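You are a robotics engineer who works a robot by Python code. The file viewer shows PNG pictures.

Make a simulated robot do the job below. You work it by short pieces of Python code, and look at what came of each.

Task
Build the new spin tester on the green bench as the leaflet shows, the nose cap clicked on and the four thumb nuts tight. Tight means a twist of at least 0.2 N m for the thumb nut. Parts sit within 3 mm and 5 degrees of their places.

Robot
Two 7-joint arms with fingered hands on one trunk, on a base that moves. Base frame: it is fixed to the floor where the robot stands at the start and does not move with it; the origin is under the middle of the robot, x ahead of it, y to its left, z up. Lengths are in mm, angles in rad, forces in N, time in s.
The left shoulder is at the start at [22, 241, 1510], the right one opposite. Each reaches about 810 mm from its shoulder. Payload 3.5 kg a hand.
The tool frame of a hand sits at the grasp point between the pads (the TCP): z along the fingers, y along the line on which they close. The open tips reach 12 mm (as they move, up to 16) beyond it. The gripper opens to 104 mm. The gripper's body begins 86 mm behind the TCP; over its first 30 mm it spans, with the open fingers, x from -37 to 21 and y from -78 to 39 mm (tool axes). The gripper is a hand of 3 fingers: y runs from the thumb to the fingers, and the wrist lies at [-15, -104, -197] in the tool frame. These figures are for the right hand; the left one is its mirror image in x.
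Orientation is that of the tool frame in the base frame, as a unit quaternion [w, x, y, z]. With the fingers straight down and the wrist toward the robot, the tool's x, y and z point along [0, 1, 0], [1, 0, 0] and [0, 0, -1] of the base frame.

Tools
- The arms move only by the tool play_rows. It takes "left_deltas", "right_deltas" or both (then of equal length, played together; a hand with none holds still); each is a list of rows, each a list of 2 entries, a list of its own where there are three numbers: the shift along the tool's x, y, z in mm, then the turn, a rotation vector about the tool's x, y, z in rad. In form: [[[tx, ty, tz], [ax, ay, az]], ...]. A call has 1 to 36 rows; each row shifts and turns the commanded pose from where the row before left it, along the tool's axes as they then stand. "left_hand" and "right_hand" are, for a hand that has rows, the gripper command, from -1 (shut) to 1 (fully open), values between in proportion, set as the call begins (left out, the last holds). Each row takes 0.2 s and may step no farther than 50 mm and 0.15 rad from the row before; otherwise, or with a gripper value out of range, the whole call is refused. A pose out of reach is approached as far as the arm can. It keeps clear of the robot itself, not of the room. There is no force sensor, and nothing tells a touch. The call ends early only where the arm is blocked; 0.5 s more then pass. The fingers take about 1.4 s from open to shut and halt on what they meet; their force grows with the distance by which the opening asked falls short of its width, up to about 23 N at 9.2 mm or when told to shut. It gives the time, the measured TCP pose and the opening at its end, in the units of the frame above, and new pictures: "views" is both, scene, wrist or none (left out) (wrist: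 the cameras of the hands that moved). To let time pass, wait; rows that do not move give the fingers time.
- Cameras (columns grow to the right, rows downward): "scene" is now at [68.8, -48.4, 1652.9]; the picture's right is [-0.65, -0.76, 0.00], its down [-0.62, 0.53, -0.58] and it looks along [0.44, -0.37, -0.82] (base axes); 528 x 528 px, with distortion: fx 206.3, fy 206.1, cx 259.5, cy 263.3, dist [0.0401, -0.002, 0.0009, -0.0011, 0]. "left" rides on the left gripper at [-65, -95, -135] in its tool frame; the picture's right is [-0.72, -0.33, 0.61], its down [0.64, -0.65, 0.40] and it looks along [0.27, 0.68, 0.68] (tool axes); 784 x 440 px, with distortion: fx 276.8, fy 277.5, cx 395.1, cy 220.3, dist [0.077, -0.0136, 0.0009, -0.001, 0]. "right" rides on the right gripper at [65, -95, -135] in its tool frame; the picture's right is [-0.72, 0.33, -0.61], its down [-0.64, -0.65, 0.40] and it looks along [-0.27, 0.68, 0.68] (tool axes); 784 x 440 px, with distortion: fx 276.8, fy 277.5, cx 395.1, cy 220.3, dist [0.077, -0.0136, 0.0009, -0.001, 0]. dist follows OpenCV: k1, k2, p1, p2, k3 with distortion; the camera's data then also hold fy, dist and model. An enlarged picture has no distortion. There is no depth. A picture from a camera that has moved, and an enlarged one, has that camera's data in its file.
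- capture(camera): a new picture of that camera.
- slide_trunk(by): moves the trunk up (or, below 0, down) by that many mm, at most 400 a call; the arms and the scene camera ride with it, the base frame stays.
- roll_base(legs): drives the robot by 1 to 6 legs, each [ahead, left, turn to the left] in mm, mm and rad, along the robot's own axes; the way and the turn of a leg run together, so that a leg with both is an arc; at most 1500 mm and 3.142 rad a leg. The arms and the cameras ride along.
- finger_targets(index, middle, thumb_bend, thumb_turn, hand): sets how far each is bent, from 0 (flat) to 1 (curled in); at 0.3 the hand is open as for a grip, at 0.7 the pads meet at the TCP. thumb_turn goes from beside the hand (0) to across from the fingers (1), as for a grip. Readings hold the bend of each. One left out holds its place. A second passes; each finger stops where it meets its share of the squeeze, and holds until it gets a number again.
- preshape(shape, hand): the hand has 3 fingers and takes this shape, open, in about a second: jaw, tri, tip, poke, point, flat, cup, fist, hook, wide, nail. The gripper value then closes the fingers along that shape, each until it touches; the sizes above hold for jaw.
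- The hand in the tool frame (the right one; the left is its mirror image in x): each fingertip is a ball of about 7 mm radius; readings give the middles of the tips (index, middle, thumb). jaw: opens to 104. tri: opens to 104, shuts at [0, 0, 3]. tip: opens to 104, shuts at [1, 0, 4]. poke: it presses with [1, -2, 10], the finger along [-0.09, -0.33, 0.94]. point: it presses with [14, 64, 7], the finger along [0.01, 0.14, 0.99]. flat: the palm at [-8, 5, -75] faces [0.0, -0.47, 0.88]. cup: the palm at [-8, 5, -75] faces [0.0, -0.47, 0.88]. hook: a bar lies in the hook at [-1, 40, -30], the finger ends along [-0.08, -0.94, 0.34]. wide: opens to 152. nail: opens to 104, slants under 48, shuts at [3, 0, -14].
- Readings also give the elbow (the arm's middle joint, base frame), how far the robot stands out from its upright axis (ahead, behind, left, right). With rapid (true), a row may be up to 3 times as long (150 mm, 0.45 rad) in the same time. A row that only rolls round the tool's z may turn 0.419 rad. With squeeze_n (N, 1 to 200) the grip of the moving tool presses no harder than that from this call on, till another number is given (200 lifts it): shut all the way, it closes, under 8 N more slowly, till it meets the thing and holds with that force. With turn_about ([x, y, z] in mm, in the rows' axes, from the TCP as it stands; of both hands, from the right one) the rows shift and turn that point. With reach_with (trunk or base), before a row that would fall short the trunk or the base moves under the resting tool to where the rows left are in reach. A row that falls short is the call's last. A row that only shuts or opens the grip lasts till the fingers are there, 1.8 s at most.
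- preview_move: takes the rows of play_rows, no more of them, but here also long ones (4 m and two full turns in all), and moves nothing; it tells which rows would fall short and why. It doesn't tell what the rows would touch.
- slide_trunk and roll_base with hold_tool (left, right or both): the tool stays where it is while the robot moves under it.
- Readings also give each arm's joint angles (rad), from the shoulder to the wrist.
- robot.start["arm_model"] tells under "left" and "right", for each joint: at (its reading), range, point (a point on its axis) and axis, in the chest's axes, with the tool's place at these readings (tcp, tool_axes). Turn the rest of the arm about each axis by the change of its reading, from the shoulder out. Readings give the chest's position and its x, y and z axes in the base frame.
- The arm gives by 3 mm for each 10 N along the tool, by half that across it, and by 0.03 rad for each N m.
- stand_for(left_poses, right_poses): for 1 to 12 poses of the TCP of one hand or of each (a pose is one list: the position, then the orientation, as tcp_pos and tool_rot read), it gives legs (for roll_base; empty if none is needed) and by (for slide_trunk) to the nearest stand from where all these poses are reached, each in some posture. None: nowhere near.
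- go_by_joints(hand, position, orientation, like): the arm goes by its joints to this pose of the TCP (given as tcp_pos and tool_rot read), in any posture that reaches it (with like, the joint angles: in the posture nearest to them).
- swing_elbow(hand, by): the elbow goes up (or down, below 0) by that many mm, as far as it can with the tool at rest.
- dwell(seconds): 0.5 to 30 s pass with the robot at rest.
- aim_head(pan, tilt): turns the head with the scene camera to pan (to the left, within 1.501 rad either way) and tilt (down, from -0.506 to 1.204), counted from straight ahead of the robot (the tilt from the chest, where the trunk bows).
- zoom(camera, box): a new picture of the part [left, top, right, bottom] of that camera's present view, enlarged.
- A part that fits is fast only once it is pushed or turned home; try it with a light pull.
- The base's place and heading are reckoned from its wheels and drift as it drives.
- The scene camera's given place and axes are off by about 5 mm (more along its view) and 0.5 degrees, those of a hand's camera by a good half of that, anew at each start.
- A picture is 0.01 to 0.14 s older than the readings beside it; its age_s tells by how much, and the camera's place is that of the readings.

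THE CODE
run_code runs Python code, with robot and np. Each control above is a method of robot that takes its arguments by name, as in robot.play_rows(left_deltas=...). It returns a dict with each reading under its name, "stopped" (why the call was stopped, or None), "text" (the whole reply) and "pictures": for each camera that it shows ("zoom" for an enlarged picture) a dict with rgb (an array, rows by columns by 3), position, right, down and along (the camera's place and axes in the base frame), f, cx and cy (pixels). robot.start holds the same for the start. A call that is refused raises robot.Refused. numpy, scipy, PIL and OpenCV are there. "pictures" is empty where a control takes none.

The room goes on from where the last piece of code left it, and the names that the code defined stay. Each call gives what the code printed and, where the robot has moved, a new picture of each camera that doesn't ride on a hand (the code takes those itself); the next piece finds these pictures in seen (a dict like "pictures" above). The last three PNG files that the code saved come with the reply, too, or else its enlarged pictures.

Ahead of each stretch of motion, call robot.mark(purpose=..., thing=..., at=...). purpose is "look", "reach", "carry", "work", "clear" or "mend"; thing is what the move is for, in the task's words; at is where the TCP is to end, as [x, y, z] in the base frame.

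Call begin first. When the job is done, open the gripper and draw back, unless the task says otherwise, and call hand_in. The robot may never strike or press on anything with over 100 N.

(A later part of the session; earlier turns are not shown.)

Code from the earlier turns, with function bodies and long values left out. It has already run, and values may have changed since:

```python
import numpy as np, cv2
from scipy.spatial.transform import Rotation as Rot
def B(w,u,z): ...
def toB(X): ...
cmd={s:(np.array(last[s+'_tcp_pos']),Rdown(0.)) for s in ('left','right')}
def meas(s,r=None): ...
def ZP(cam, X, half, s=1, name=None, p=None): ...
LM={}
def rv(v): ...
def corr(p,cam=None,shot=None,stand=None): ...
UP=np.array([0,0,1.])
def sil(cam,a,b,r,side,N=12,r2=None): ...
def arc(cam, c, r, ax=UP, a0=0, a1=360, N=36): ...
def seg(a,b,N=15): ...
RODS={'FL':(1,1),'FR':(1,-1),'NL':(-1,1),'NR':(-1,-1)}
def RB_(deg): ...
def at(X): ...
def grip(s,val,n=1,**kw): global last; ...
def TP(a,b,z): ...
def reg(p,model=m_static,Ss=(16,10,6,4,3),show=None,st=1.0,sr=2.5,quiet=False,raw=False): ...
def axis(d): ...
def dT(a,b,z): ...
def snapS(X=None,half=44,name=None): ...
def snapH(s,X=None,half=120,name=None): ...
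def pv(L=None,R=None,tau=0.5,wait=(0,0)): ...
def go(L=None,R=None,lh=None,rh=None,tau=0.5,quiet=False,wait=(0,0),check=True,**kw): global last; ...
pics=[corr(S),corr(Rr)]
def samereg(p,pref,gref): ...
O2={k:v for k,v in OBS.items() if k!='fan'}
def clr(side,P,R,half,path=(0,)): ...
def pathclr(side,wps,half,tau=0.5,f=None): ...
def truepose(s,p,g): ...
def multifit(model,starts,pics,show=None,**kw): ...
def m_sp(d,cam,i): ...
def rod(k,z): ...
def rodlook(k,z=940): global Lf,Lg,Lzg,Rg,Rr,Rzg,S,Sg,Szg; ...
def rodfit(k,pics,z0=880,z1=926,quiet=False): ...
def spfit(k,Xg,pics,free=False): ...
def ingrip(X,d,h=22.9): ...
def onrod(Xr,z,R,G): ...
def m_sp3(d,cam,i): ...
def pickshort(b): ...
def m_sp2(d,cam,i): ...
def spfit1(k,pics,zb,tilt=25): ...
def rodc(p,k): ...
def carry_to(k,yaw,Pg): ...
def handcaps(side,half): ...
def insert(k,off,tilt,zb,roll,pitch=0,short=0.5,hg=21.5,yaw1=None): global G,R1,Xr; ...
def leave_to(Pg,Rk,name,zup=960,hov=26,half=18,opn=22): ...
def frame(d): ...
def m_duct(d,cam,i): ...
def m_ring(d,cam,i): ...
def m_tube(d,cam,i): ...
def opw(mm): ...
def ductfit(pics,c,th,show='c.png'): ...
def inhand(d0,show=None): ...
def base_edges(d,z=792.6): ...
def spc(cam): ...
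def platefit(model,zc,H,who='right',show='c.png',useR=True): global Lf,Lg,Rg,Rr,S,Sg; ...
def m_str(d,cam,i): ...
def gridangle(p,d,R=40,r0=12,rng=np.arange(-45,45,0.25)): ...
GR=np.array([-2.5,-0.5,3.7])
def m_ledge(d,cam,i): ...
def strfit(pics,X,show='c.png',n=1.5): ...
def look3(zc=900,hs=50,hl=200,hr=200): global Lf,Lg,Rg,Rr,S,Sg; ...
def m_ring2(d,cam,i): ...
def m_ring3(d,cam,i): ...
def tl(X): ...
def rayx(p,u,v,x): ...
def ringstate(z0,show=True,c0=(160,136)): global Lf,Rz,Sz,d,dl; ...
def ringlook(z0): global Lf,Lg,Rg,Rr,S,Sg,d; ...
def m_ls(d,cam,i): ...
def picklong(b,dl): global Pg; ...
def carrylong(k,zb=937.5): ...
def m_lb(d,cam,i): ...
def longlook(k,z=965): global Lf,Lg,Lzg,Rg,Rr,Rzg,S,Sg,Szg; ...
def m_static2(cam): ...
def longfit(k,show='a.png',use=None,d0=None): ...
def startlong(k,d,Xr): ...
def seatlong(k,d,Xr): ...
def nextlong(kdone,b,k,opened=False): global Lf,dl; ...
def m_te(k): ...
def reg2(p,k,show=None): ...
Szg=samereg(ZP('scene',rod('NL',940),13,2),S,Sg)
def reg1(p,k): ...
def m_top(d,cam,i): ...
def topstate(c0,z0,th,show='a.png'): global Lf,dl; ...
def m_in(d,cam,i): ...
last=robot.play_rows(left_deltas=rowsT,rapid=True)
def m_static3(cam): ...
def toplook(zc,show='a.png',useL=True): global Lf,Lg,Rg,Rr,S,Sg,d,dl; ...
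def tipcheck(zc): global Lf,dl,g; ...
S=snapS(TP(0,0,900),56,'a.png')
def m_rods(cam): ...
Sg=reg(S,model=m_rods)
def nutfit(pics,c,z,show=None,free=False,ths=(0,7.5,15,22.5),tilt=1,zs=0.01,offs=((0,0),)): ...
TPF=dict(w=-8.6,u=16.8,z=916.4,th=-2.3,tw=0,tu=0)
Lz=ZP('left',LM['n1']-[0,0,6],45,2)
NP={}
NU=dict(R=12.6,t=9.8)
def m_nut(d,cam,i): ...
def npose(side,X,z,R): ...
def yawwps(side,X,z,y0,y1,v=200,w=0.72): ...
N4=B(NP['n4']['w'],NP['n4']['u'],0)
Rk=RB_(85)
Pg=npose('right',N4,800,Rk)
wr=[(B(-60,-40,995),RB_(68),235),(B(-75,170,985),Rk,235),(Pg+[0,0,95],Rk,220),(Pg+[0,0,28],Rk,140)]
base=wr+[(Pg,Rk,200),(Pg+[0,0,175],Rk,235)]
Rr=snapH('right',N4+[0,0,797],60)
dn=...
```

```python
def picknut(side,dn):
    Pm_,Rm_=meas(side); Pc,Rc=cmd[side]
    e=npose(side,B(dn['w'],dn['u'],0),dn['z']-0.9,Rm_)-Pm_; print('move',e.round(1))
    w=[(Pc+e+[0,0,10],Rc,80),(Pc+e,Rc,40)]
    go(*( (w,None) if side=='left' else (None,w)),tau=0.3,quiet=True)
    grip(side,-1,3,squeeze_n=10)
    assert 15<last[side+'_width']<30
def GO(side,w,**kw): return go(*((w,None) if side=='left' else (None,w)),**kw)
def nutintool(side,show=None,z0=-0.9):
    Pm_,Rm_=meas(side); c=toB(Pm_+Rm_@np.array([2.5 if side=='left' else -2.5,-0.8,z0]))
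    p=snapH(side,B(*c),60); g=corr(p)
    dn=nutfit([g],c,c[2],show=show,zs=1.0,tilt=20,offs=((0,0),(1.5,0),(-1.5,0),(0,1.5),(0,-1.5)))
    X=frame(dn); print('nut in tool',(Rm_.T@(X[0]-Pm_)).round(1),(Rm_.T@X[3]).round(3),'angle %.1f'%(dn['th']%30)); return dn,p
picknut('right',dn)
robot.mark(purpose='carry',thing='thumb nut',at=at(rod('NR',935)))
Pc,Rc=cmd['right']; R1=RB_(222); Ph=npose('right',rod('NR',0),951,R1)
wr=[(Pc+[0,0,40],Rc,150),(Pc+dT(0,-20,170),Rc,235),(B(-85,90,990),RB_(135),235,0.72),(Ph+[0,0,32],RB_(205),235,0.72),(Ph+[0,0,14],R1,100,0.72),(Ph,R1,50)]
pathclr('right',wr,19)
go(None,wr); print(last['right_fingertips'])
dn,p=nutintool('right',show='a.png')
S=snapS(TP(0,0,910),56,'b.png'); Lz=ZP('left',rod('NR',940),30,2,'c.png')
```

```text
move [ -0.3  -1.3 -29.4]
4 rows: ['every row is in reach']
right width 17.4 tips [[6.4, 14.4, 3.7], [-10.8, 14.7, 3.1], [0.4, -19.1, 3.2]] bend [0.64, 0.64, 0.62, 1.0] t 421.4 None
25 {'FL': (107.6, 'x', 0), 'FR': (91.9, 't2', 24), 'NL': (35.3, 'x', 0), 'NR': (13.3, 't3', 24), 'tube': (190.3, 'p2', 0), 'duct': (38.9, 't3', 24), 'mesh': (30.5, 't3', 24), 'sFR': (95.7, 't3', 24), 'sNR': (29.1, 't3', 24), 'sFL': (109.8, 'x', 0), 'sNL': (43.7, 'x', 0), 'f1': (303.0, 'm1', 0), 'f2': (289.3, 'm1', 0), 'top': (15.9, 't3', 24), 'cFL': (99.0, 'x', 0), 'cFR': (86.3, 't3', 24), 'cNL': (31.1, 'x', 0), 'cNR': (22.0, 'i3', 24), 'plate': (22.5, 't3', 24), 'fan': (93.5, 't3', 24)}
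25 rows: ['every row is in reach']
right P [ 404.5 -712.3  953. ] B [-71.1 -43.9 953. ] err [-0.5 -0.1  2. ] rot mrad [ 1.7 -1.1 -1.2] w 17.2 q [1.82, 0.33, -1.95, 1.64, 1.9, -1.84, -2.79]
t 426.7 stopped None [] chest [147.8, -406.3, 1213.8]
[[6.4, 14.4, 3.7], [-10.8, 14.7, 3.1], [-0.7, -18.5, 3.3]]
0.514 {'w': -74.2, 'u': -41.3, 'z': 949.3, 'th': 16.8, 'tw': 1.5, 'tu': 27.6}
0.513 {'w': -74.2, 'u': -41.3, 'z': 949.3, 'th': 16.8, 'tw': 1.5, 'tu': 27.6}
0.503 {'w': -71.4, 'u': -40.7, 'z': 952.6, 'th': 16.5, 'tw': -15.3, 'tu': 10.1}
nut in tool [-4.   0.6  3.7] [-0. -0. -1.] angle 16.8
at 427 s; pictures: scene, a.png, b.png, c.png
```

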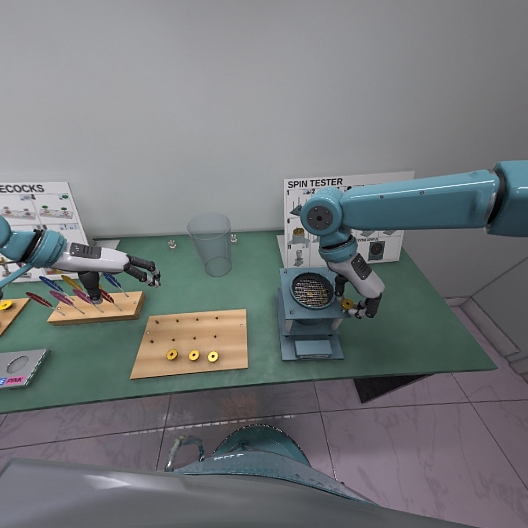

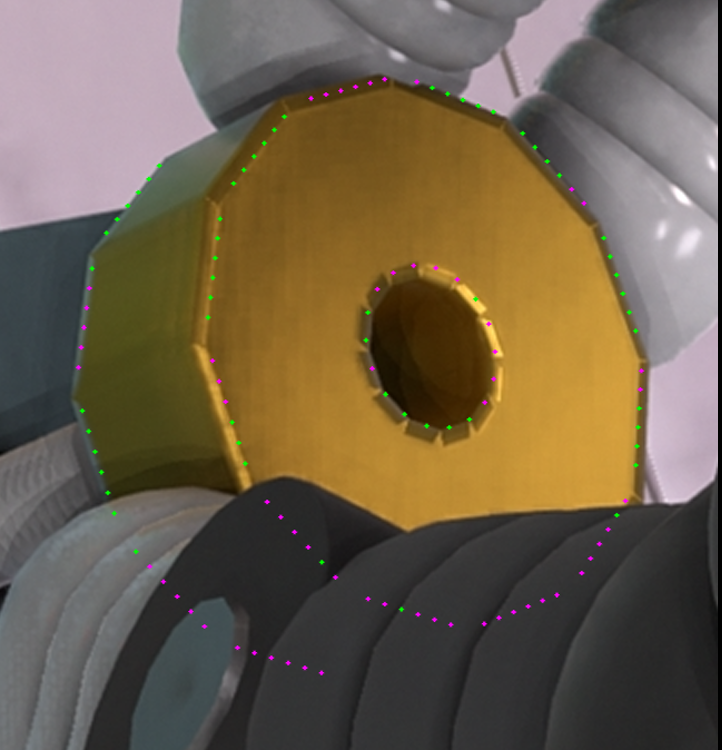

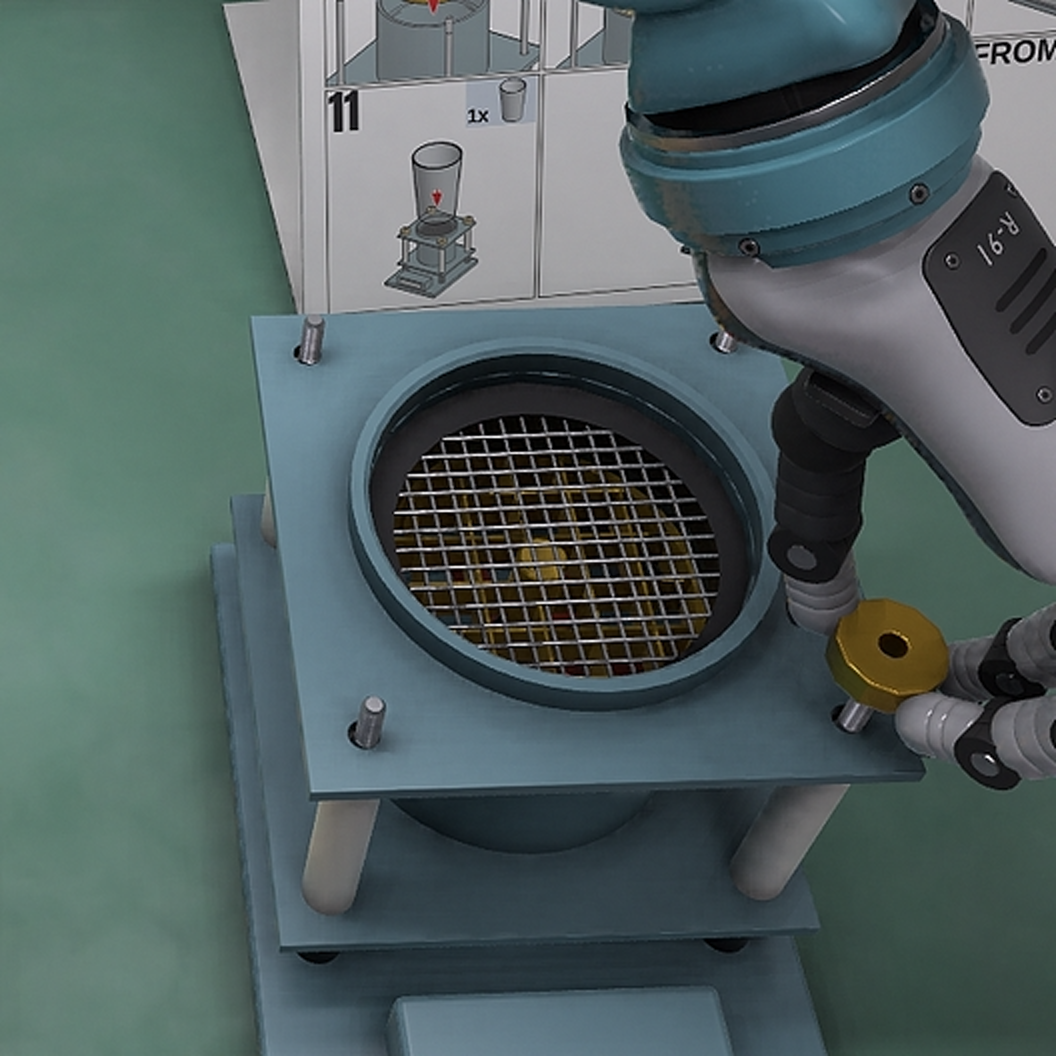

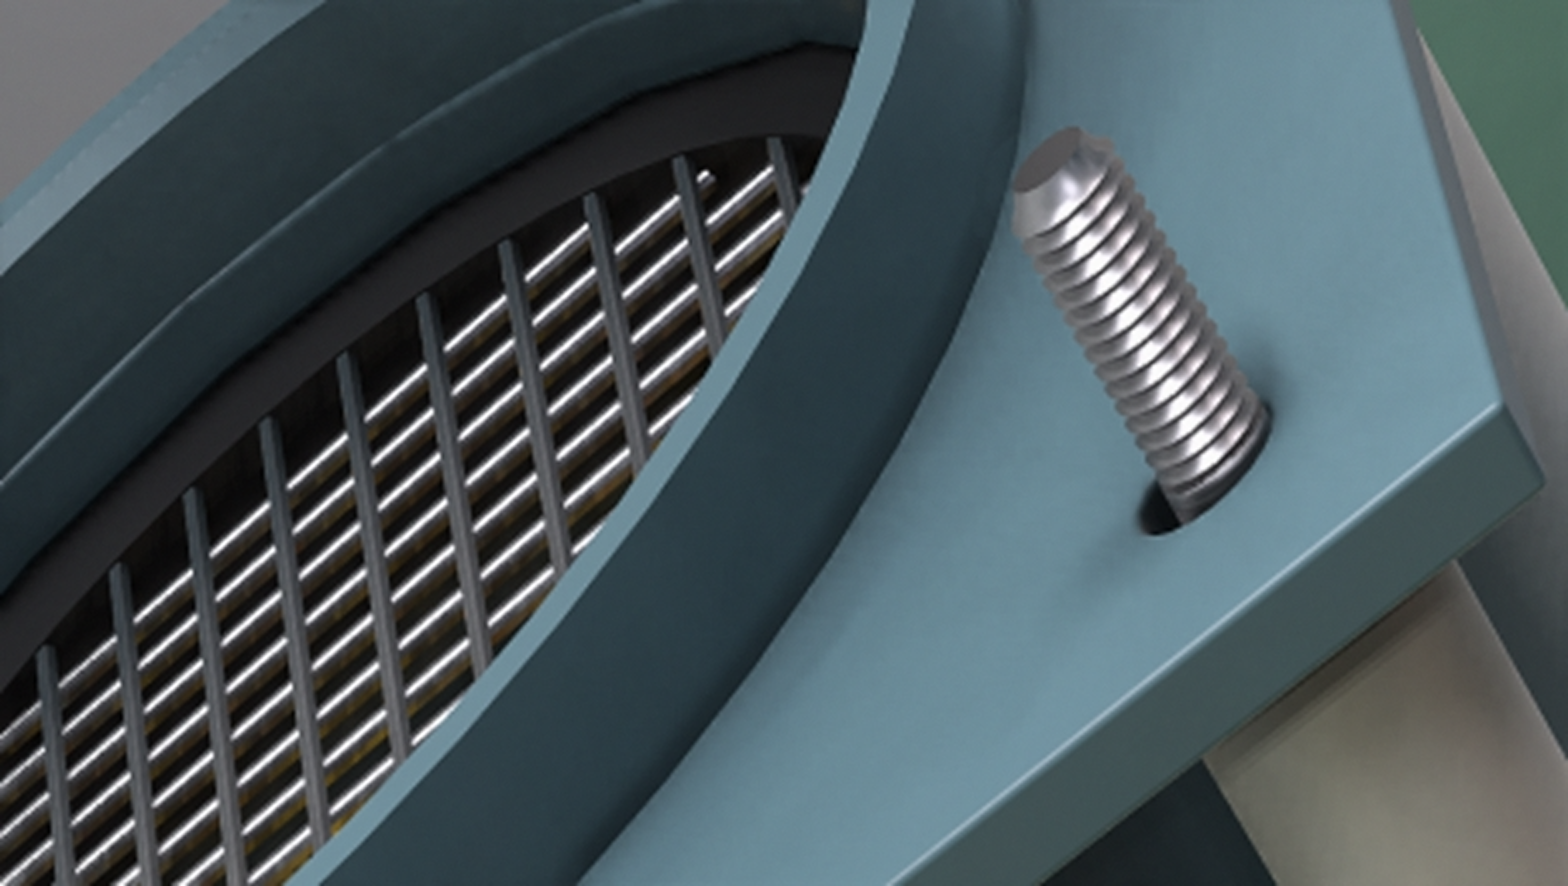

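```python
NUTS=set()
def m_stat4(cam):
    out=[]
    for k in RODS:
        if k not in NUTS: out+=[sil(cam,rod(k,917.5),rod(k,930.5),2.95,s,10) for s in (-1,1)]
    c,ea,eb,ax=frame(TPF); h=74.9
    for e1,e2 in ((ea,eb),(eb,-ea),(-ea,-eb),(-eb,ea)): out.append(seg(c+e1*h-e2*(h-3),c+e1*h+e2*(h-3),30))
    out+=[arc(cam,c+ax*10.2,55.9,ax,0,355,60),arc(cam,c,55.9,ax,-70,70,24)]
    return [c for c in out if np.isfinite(c).all()]
def m_loc(k):
    def f(cam):
        a,b=RODS[k]; c,ea,eb,ax=frame(TPF); h=74.9; q=c+(ea*a+eb*b)*h
        return [sil(cam,rod(k,917.5),rod(k,926),2.95,s,14) for s in (-1,1)]+[arc(cam,c+(ea*a+eb*b)*59.94,3.85,ax,-100,100,14),seg(q-ea*a*2,q-ea*a*45,24),seg(q-eb*b*2,q-eb*b*45,24)]
    return f
def nutlook(k,side,z,show='a.png',th=None,other=None,hs=16):
    global S,Sg,Szg,Hg,Hzg,pics
    S=snapS(TP(0,0,910),56); Sg=reg(S,model=m_stat4,quiet=True); Szg=samereg(ZP('scene',rod(k,z-8),hs,2),S,Sg)
    Szg=reg(Szg,model=m_loc(k),raw=True,Ss=(10,6,4,3),quiet=True,st=0.3,sr=1,show='b.png')
    H=snapH(side,rod(k,920),200); Hg=reg(H,model=m_stat4,Ss=(24,16,10,6,4,3),quiet=True); Hzg=samereg(ZP(side,rod(k,z-12),100,2),H,Hg)
    Hzg=reg(Hzg,model=m_loc(k),raw=True,Ss=(10,6,4,3),quiet=True,st=0.3,sr=1,show='c.png')
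    pics=[Szg,Hzg]
    if other:
        O=snapH(other,TP(0,0,915),120); Og=reg(O,model=m_stat4,Ss=(30,24,16,10,6,4,3),quiet=True); Ozg=samereg(ZP(other,rod(k,z-8),35,2),O,Og)
        pics.append(reg(Ozg,model=m_loc(k),raw=True,Ss=(10,6,4,3),quiet=True,st=0.3,sr=1))
    c=toB(rod(k,0))
    d=nutfit(pics,c,z,show=show,zs=3,tilt=30,ths=(0,10,20) if th is None else (th,),offs=((0,0),(1.5,0),(-1.5,0),(0,1.5),(0,-1.5)))
    bt=B(d['w'],d['u'],d['z'])-axis(d)*15.8; bb=toB(bt)
    print('top offset %.1f %.1f z %.1f | bottom offset %.1f %.1f | tilt %.0f %.0f | angle %.1f'%(d['w']-c[0],d['u']-c[1],d['z'],bb[0]-c[0],bb[1]-c[1],d['tw'],d['tu'],d['th']%30))
    return d
dn=nutlook('NR','right',952,th=16.6)
```

```text
0.52 {'w': -71.4, 'u': -40.8, 'z': 952.8, 'th': 16.3, 'tw': -20.2, 'tu': -42.5}
0.515 {'w': -71.4, 'u': -40.8, 'z': 952.8, 'th': 16.4, 'tw': -20.3, 'tu': -42.6}
0.515 {'w': -71.4, 'u': -40.8, 'z': 952.8, 'th': 16.3, 'tw': -20.2, 'tu': -42.6}
top offset 0.3 0.5 z 952.8 | bottom offset 0.7 1.2 | tilt -20 -43 | angle 16.3
at 427 s; pictures: b.png, c.png, a.png
```

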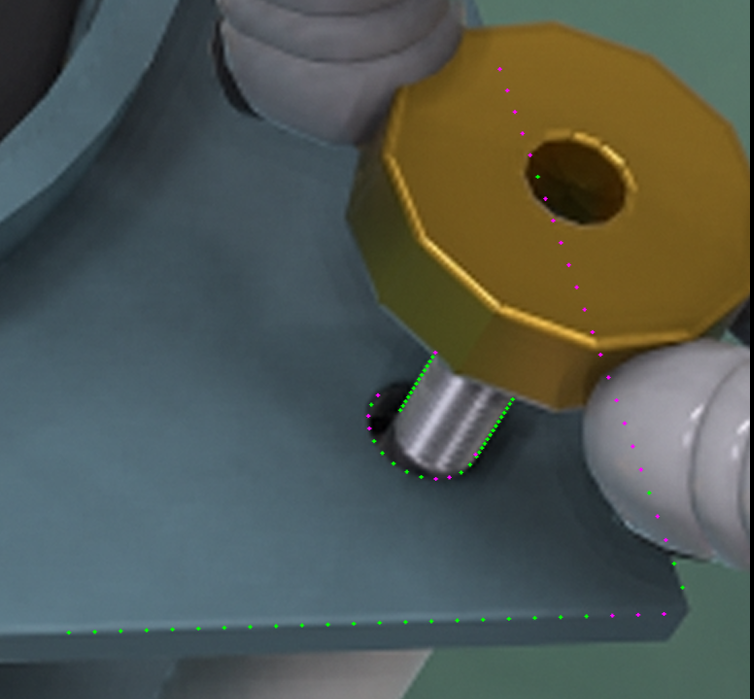

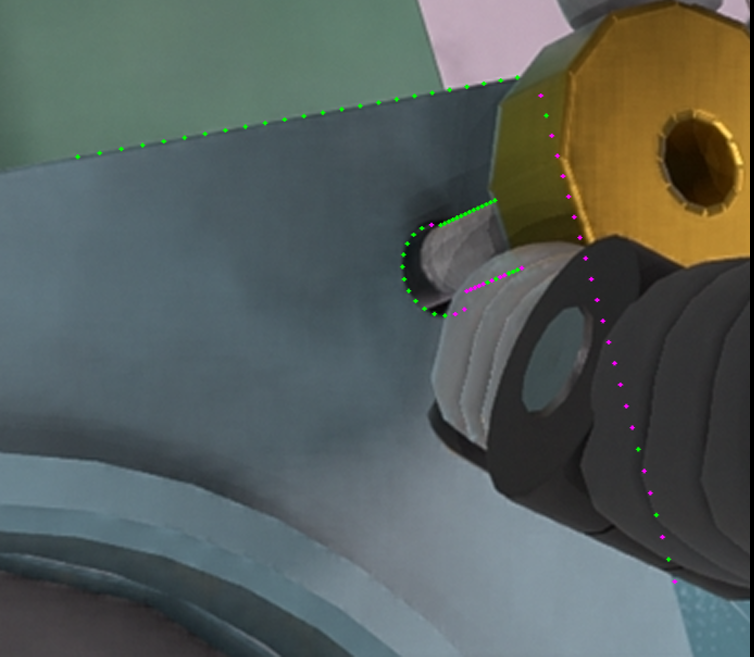

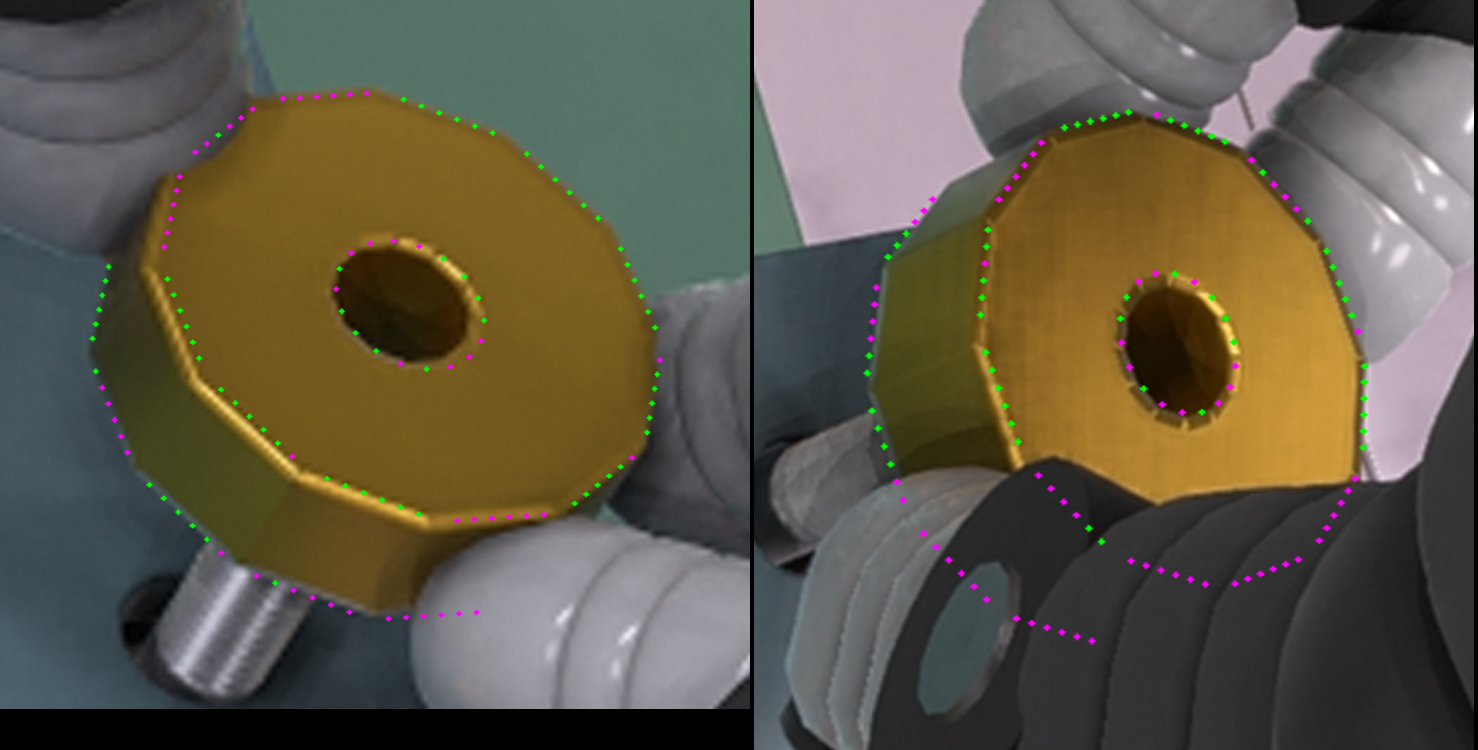

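```python
Pc,Rc=cmd['right']; Pn=Pc+B(-0.4,-0.8,0)-B(0,0,0)
go(None,[(Pn+[0,0,-2.5],Rc,10),(Pn+[0,0,-8.6],Rc,12)],tau=0.3); print(last['right_fingertips'])
dn=nutlook('NR','right',944.5,th=16.5)
```

```text
6 rows: ['every row is in reach']
right P [ 403.8 -712.   942.4] B [-71.8 -43.8 942.4] err [-0.6  0.9  0. ] rot mrad [ 1.7 -1.1 -1.2] w 17.5 q [1.8, 0.33, -1.95, 1.64, 1.88, -1.83, -2.79]
t 428.4 stopped None [] chest [147.7, -406.2, 1213.8]
[[6.4, 14.4, 3.7], [-10.8, 14.7, 3.1], [-0.7, -18.5, 3.3]]
0.517 {'w': -72.2, 'u': -41.3, 'z': 943.9, 'th': 16.9, 'tw': -17.0, 'tu': -34.8}
0.51 {'w': -72.2, 'u': -41.3, 'z': 943.9, 'th': 16.9, 'tw': -16.9, 'tu': -35.5}
0.503 {'w': -72.2, 'u': -41.3, 'z': 943.9, 'th': 16.4, 'tw': -14.2, 'tu': -24.9}
top offset -0.5 -0.1 z 943.9 | bottom offset -0.2 0.5 | tilt -17 -35 | angle 16.9
at 428 s; pictures: scene, b.png, c.png, a.png
```

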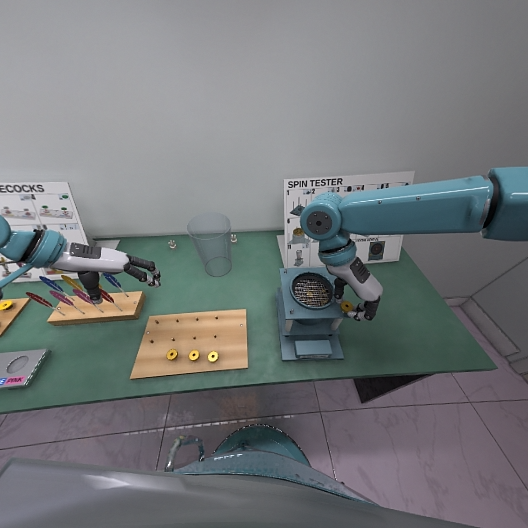

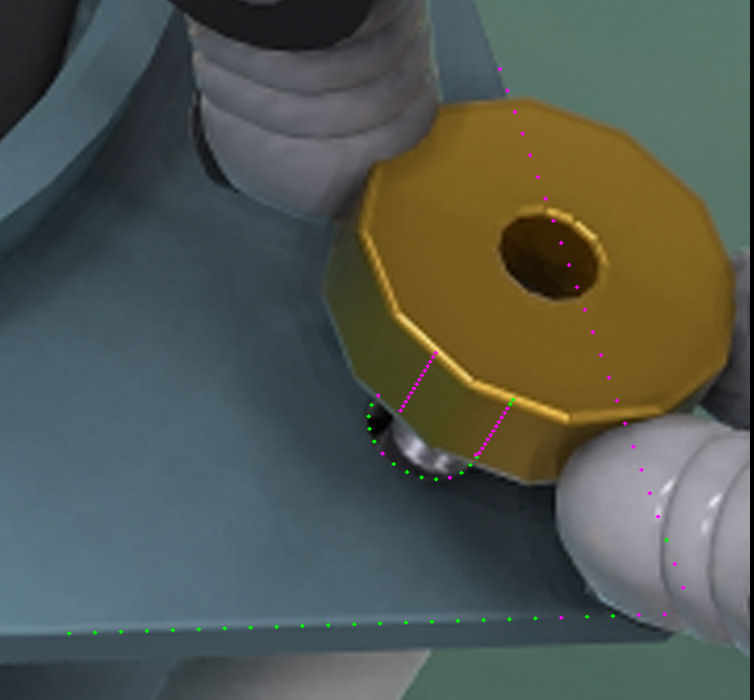

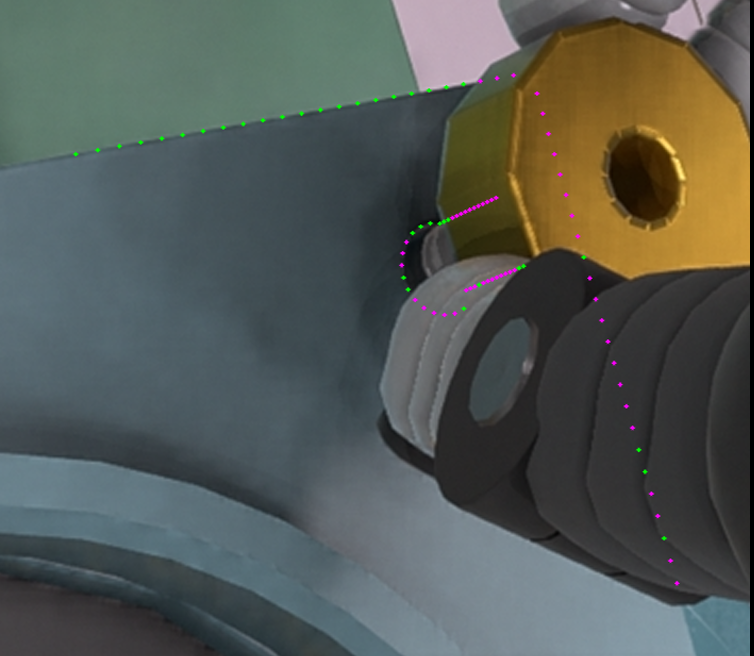

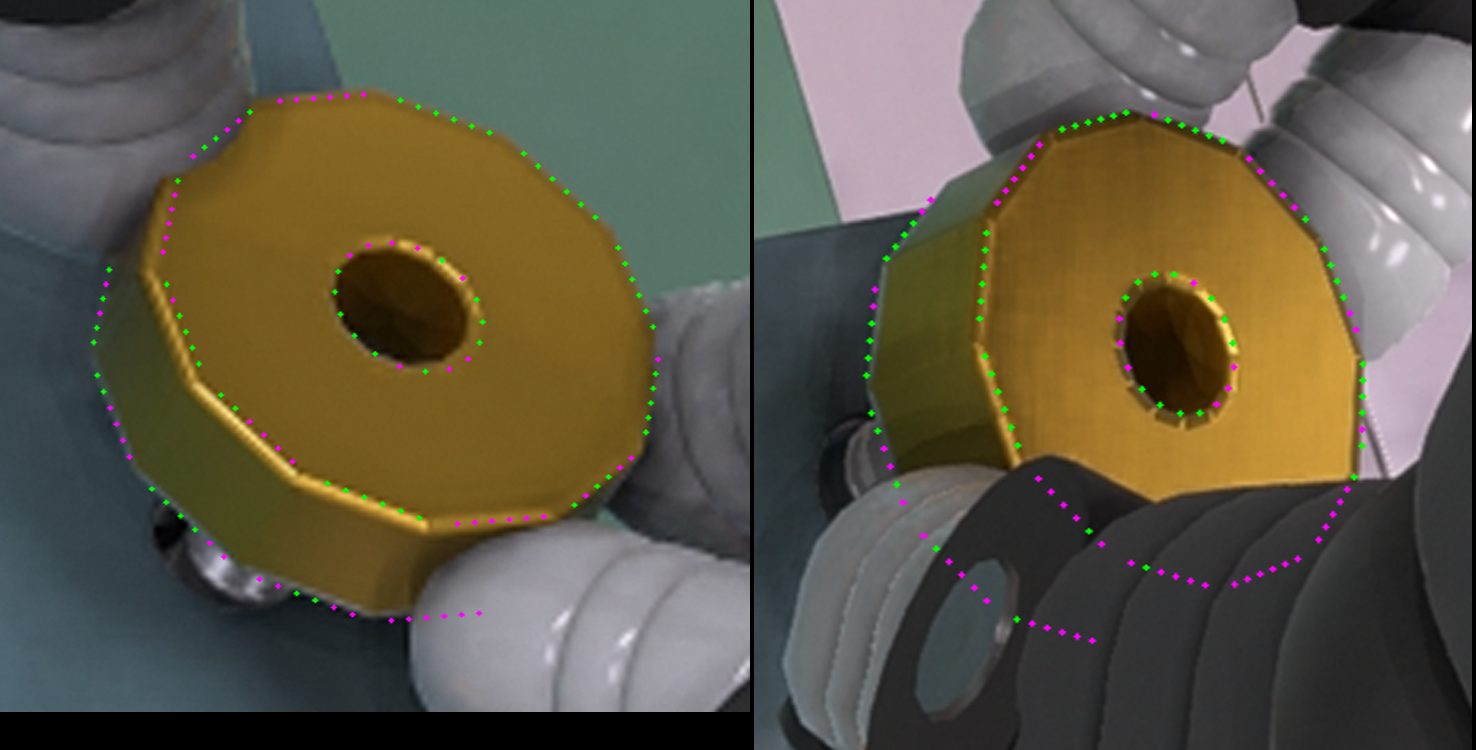

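```python
Pc,Rc=cmd['right']
go(None,[(Pc+[0,0,-9.5],Rc,14)],tau=0.3); print(last['right_fingertips'])
def m_loc(k):
    def f(cam):
        a,b=RODS[k]; c,ea,eb,ax=frame(TPF); h=74.9; q=c+(ea*a+eb*b)*h
        return [seg(q-ea*a*2,q-ea*a*55,24),seg(q-eb*b*2,q-eb*b*55,24),arc(cam,c+ax*10.2,55.9,ax,0,355,90)]
    return f
dn=nutlook('NR','right',935,th=16.5)
```

```text
5 rows: ['every row is in reach']
right P [ 404.8 -711.7  934.2] B [-71.  -43.2 934.2] err [0.4 1.2 1.3] rot mrad [ 1.7 -1.1 -1.2] w 17.7 q [1.79, 0.32, -1.96, 1.63, 1.87, -1.82, -2.79]
t 429.8 stopped None [] chest [147.7, -406.2, 1213.8]
[[6.4, 14.4, 3.7], [-10.8, 14.7, 3.1], [1.0, -17.9, 2.8]]
0.558 {'w': -71.8, 'u': -41.2, 'z': 935.4, 'th': 15.5, 'tw': -5.7, 'tu': -11.9}
0.536 {'w': -71.8, 'u': -41.1, 'z': 935.4, 'th': 15.5, 'tw': -2.7, 'tu': -1.0}
0.507 {'w': -71.8, 'u': -41.4, 'z': 935.1, 'th': 16.3, 'tw': -31.6, 'tu': -17.5}
top offset -0.1 0.0 z 935.4 | bottom offset -0.0 0.2 | tilt -6 -12 | angle 15.5
at 430 s; pictures: scene, b.png, c.png, a.png
```

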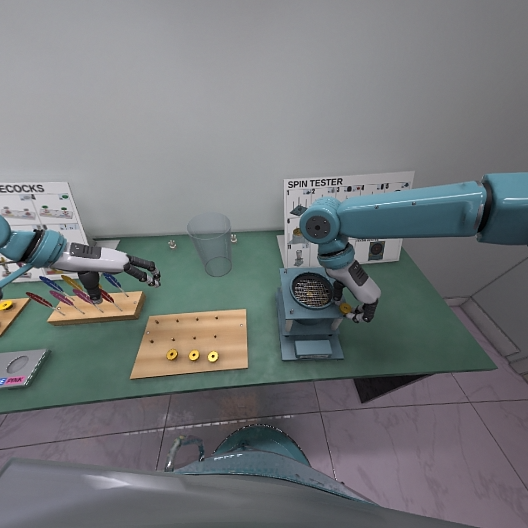

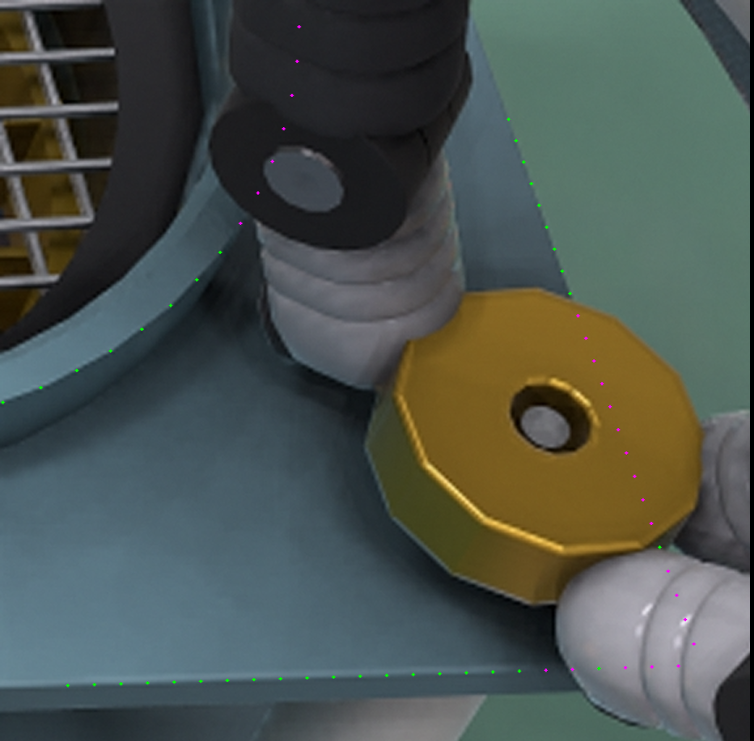

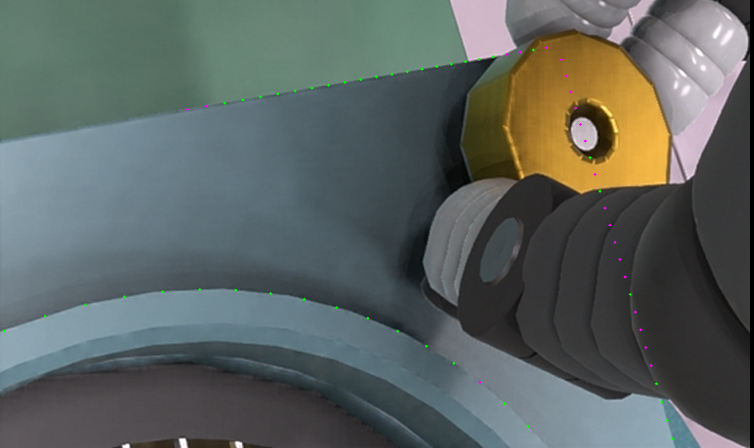

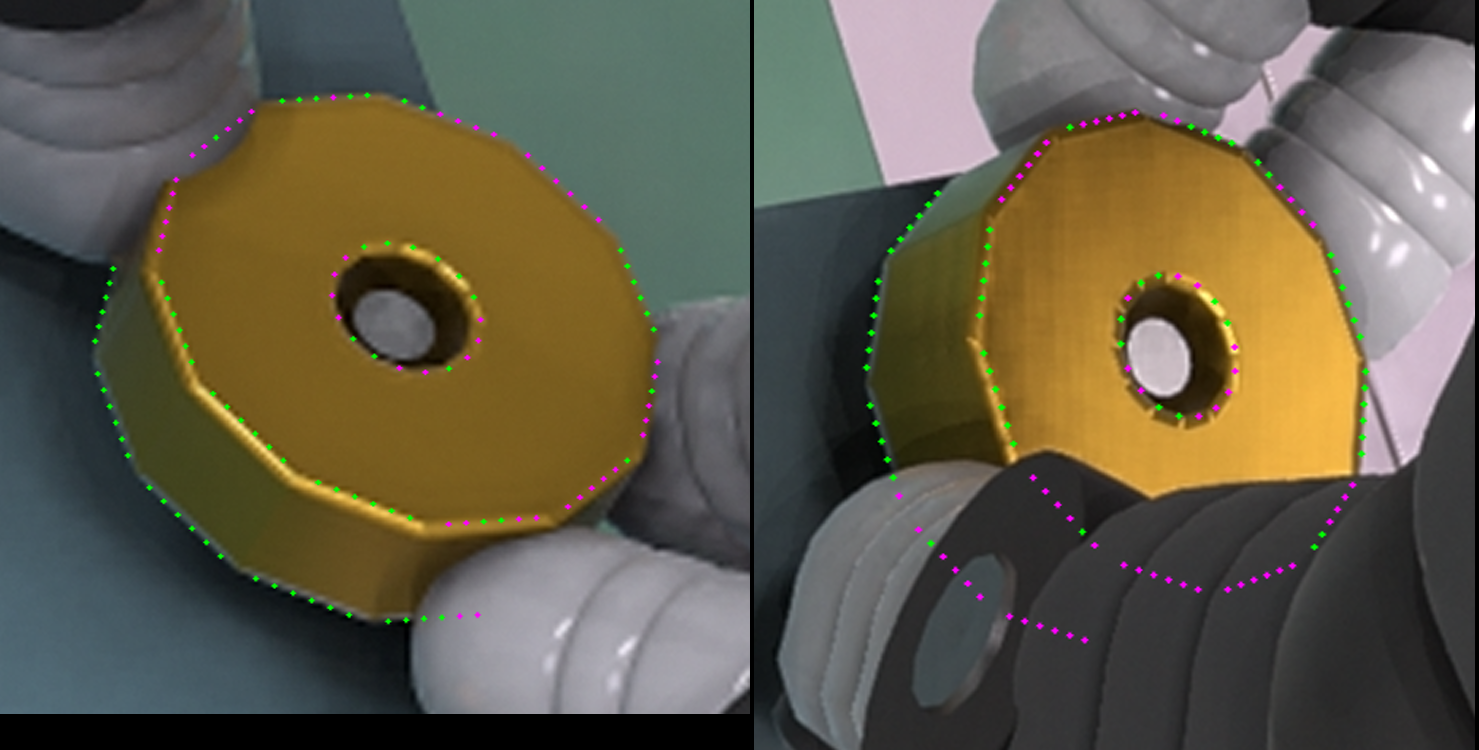

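```python
def turn(side,G_,deg,dz=0.,step=0.26,**kw):
    # clockwise from above for deg>0, about the point G_ (tool), sinking dz
    global last
    a=np.radians(deg); n=max(2,int(np.ceil(abs(a)/step))+1); w=np.ones(n); w[0]=w[-1]=0.5; w/=w.sum()
    rows=[[[0,0,float(dz*x)],[0,0,float(a*x)]] for x in w]
    P,R=cmd[side]; C=P+R@G_
    t_=robot.preview_move(**{side+'_deltas':rows},turn_about=[float(x) for x in G_])['text']
    assert 'every row is in reach' in t_,t_
    r=robot.play_rows(**{side+'_deltas':rows},turn_about=[float(x) for x in G_],**kw); last=r
    if r['stopped']: print('!!!',r['text']); raise RuntimeError('stopped')
    R2=R@rv([0,0,a]); cmd[side]=(C+R[:,2]*dz-R2@G_,R2)
    Pm_,Rm_=meas(side); print('yaw %.0f'%yawof(R2),'err',(Pm_-cmd[side][0]).round(1),'rot',(1000*Rot.from_matrix(Rm_@R2.T).as_rotvec()).round(0),'tips',r[side+'_fingertips'],'t',r['clock'])
def yawof(R):
    y=toB(B(0,0,0)+R[:,1]); return np.degrees(np.arctan2(y[1],y[0]))
Pm_,Rm_=meas('right'); Pc,Rc=cmd['right']; Xr=rod('NR',0)
Gc=Rc.T@(np.r_[Xr[:2],Pc[2]]-Pc); Gm=Rm_.T@(np.r_[Xr[:2],Pm_[2]]-Pm_); print(Gc,Gm)
Gt,Rt=truepose('right',Hg if False else snapH('right',rod('NR',920),200),Hg); print(Rt.T@(np.r_[Xr[:2],Gt[2]]-Gt))
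```

```text
[-2.8 -1.6  0. ] [-1.9 -0.8  0. ]
[-1.3  0.4 -0. ]
at 430 s; pictures: 1656_zoom.png
```

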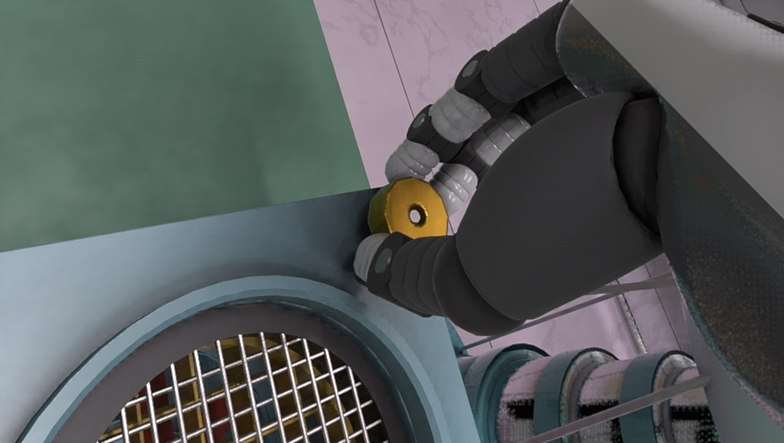

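```python
GN={'right':np.array([-2.4,-1.2,0.]),'left':np.array([2.4,-1.2,0.])}
robot.mark(purpose='work',thing='thumb nut',at=at(rod('NR',931)))
turn('right',GN['right'],140,dz=0.8,right_hand=-1,squeeze_n=15)
dn=nutlook('NR','right',934.5)
```

```text
yaw 82 err [-1.9  0.7  2.2] rot [ 9. -4. -1.] tips [[6.1, 13.4, 4.8], [-9.8, 13.9, 4.5], [0.6, -18.7, 3.3]] t 432.5
0.434 {'w': -71.8, 'u': -41.0, 'z': 935.1, 'th': -0.7, 'tw': 15.9, 'tu': 5.4}
0.434 {'w': -71.8, 'u': -41.0, 'z': 935.1, 'th': 29.3, 'tw': 16.0, 'tu': 5.7}
0.433 {'w': -71.8, 'u': -41.0, 'z': 935.2, 'th': 29.3, 'tw': 15.7, 'tu': 5.6}
top offset -0.1 0.3 z 935.1 | bottom offset -0.3 0.2 | tilt 16 5 | angle 29.3
at 433 s; pictures: scene, b.png, c.png, a.png
```

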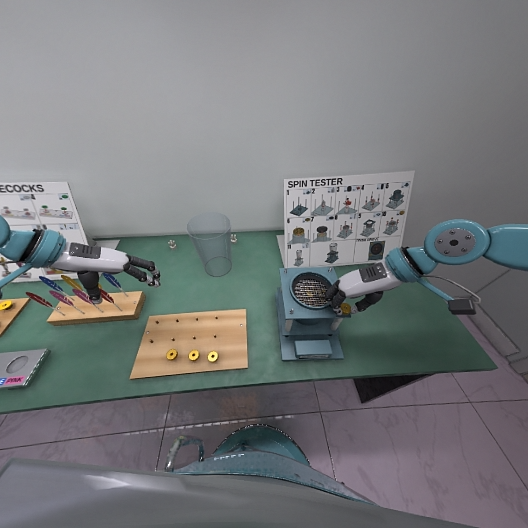

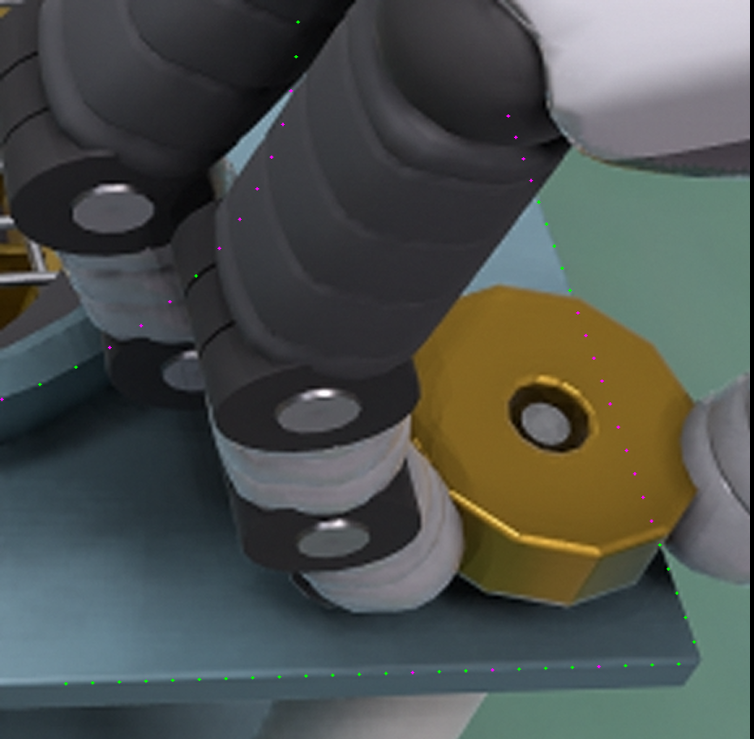

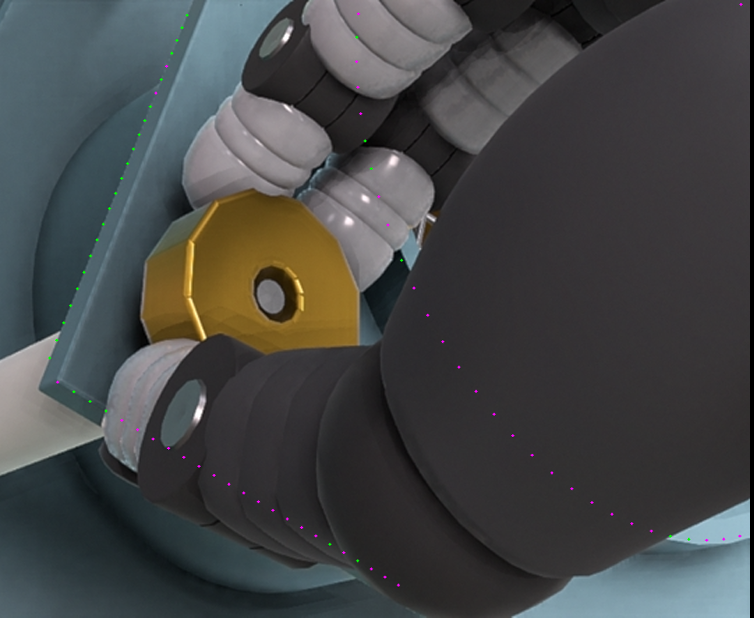

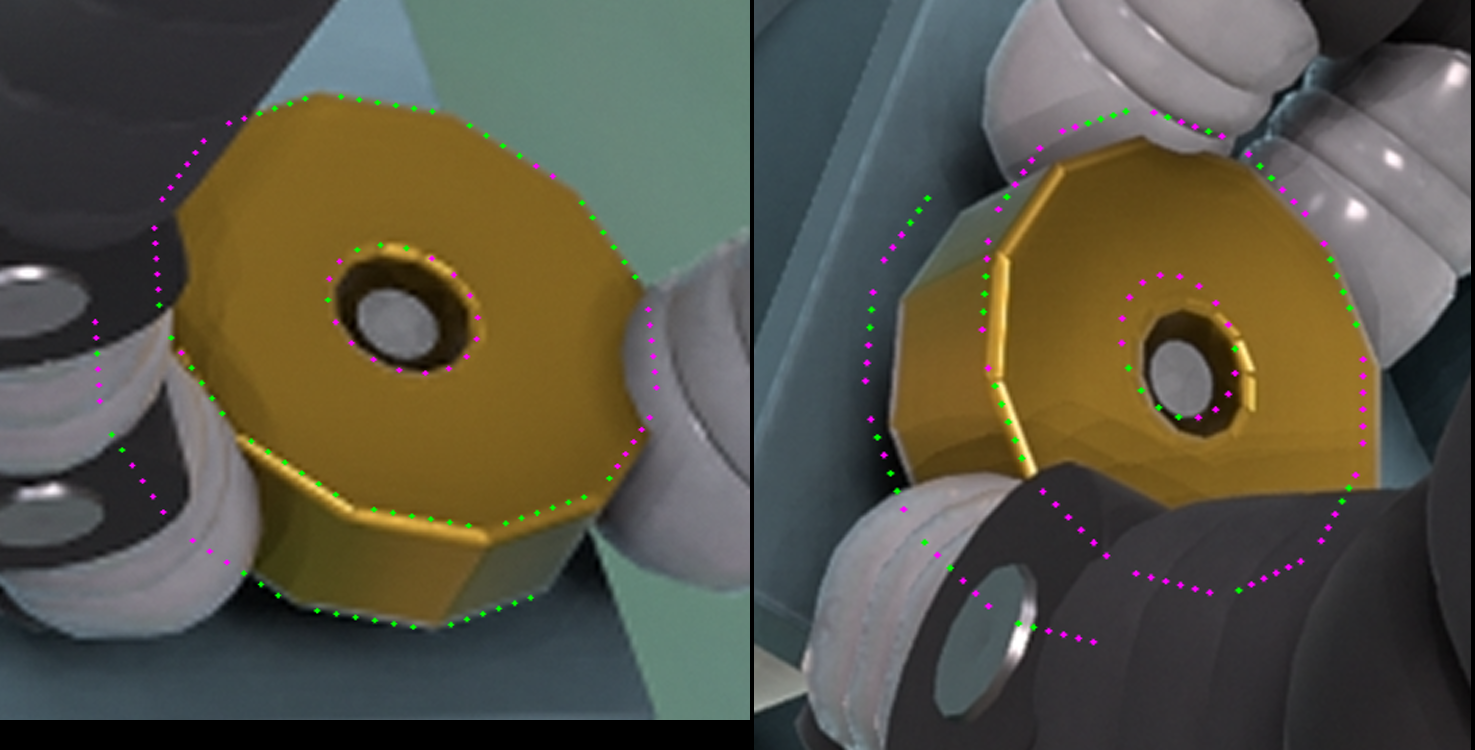

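```python
turn('right',GN['right'],135,dz=-0.3)
def tipdepth(k,p,show=None):
    # depth of the rod's tip below the nut's top, from one picture (nut taken as centred on the rod)
    c=toB(rod(k,0)); best=None
    def m(d,cam,i):
        return [arc(cam,B(d['w'],d['u'],932.4),1.95,UP,0,345,36),arc(cam,B(d['w'],d['u'],932.4+d['h']-0.45),3.35,UP,-100,100,24),arc(cam,B(d['w'],d['u'],932.4+d['h']-0.45),3.35,UP,110,250,16)]
    d=multifit(m,[dict(w=c[0]+a,u=c[1]+b,h=h) for a,b in ((0,0),(.7,0),(-.7,0),(0,.7),(0,-.7)) for h in (2,1,0)],[p],Ss=(14,8,5,3),show=show,prior=dict(h=3))
    return d
H=snapH('right',rod('NR',920),200); Hg=reg(H,model=m_stat4,Ss=(24,16,10,6,4,3),quiet=True); Hz=samereg(ZP('right',rod('NR',930),45,2,'b.png'),H,Hg)
S=snapS(TP(0,0,910),56,'c.png')
tipdepth('NR',Hz,'a.png')
```

```text
yaw -53 err [-0.4  1.5  0.5] rot [ 2.  0. -5.] tips [[5.0, 13.5, 4.1], [-11.1, 14.7, 3.4], [1.1, -17.4, 1.8]] t 435.3
0.662 {'w': -72.0, 'u': -41.8, 'h': 1.1}
0.66 {'w': -72.0, 'u': -41.8, 'h': 1.1}
0.66 {'w': -72.0, 'u': -41.8, 'h': 1.1}
at 435 s; pictures: scene, b.png, c.png, a.png
```

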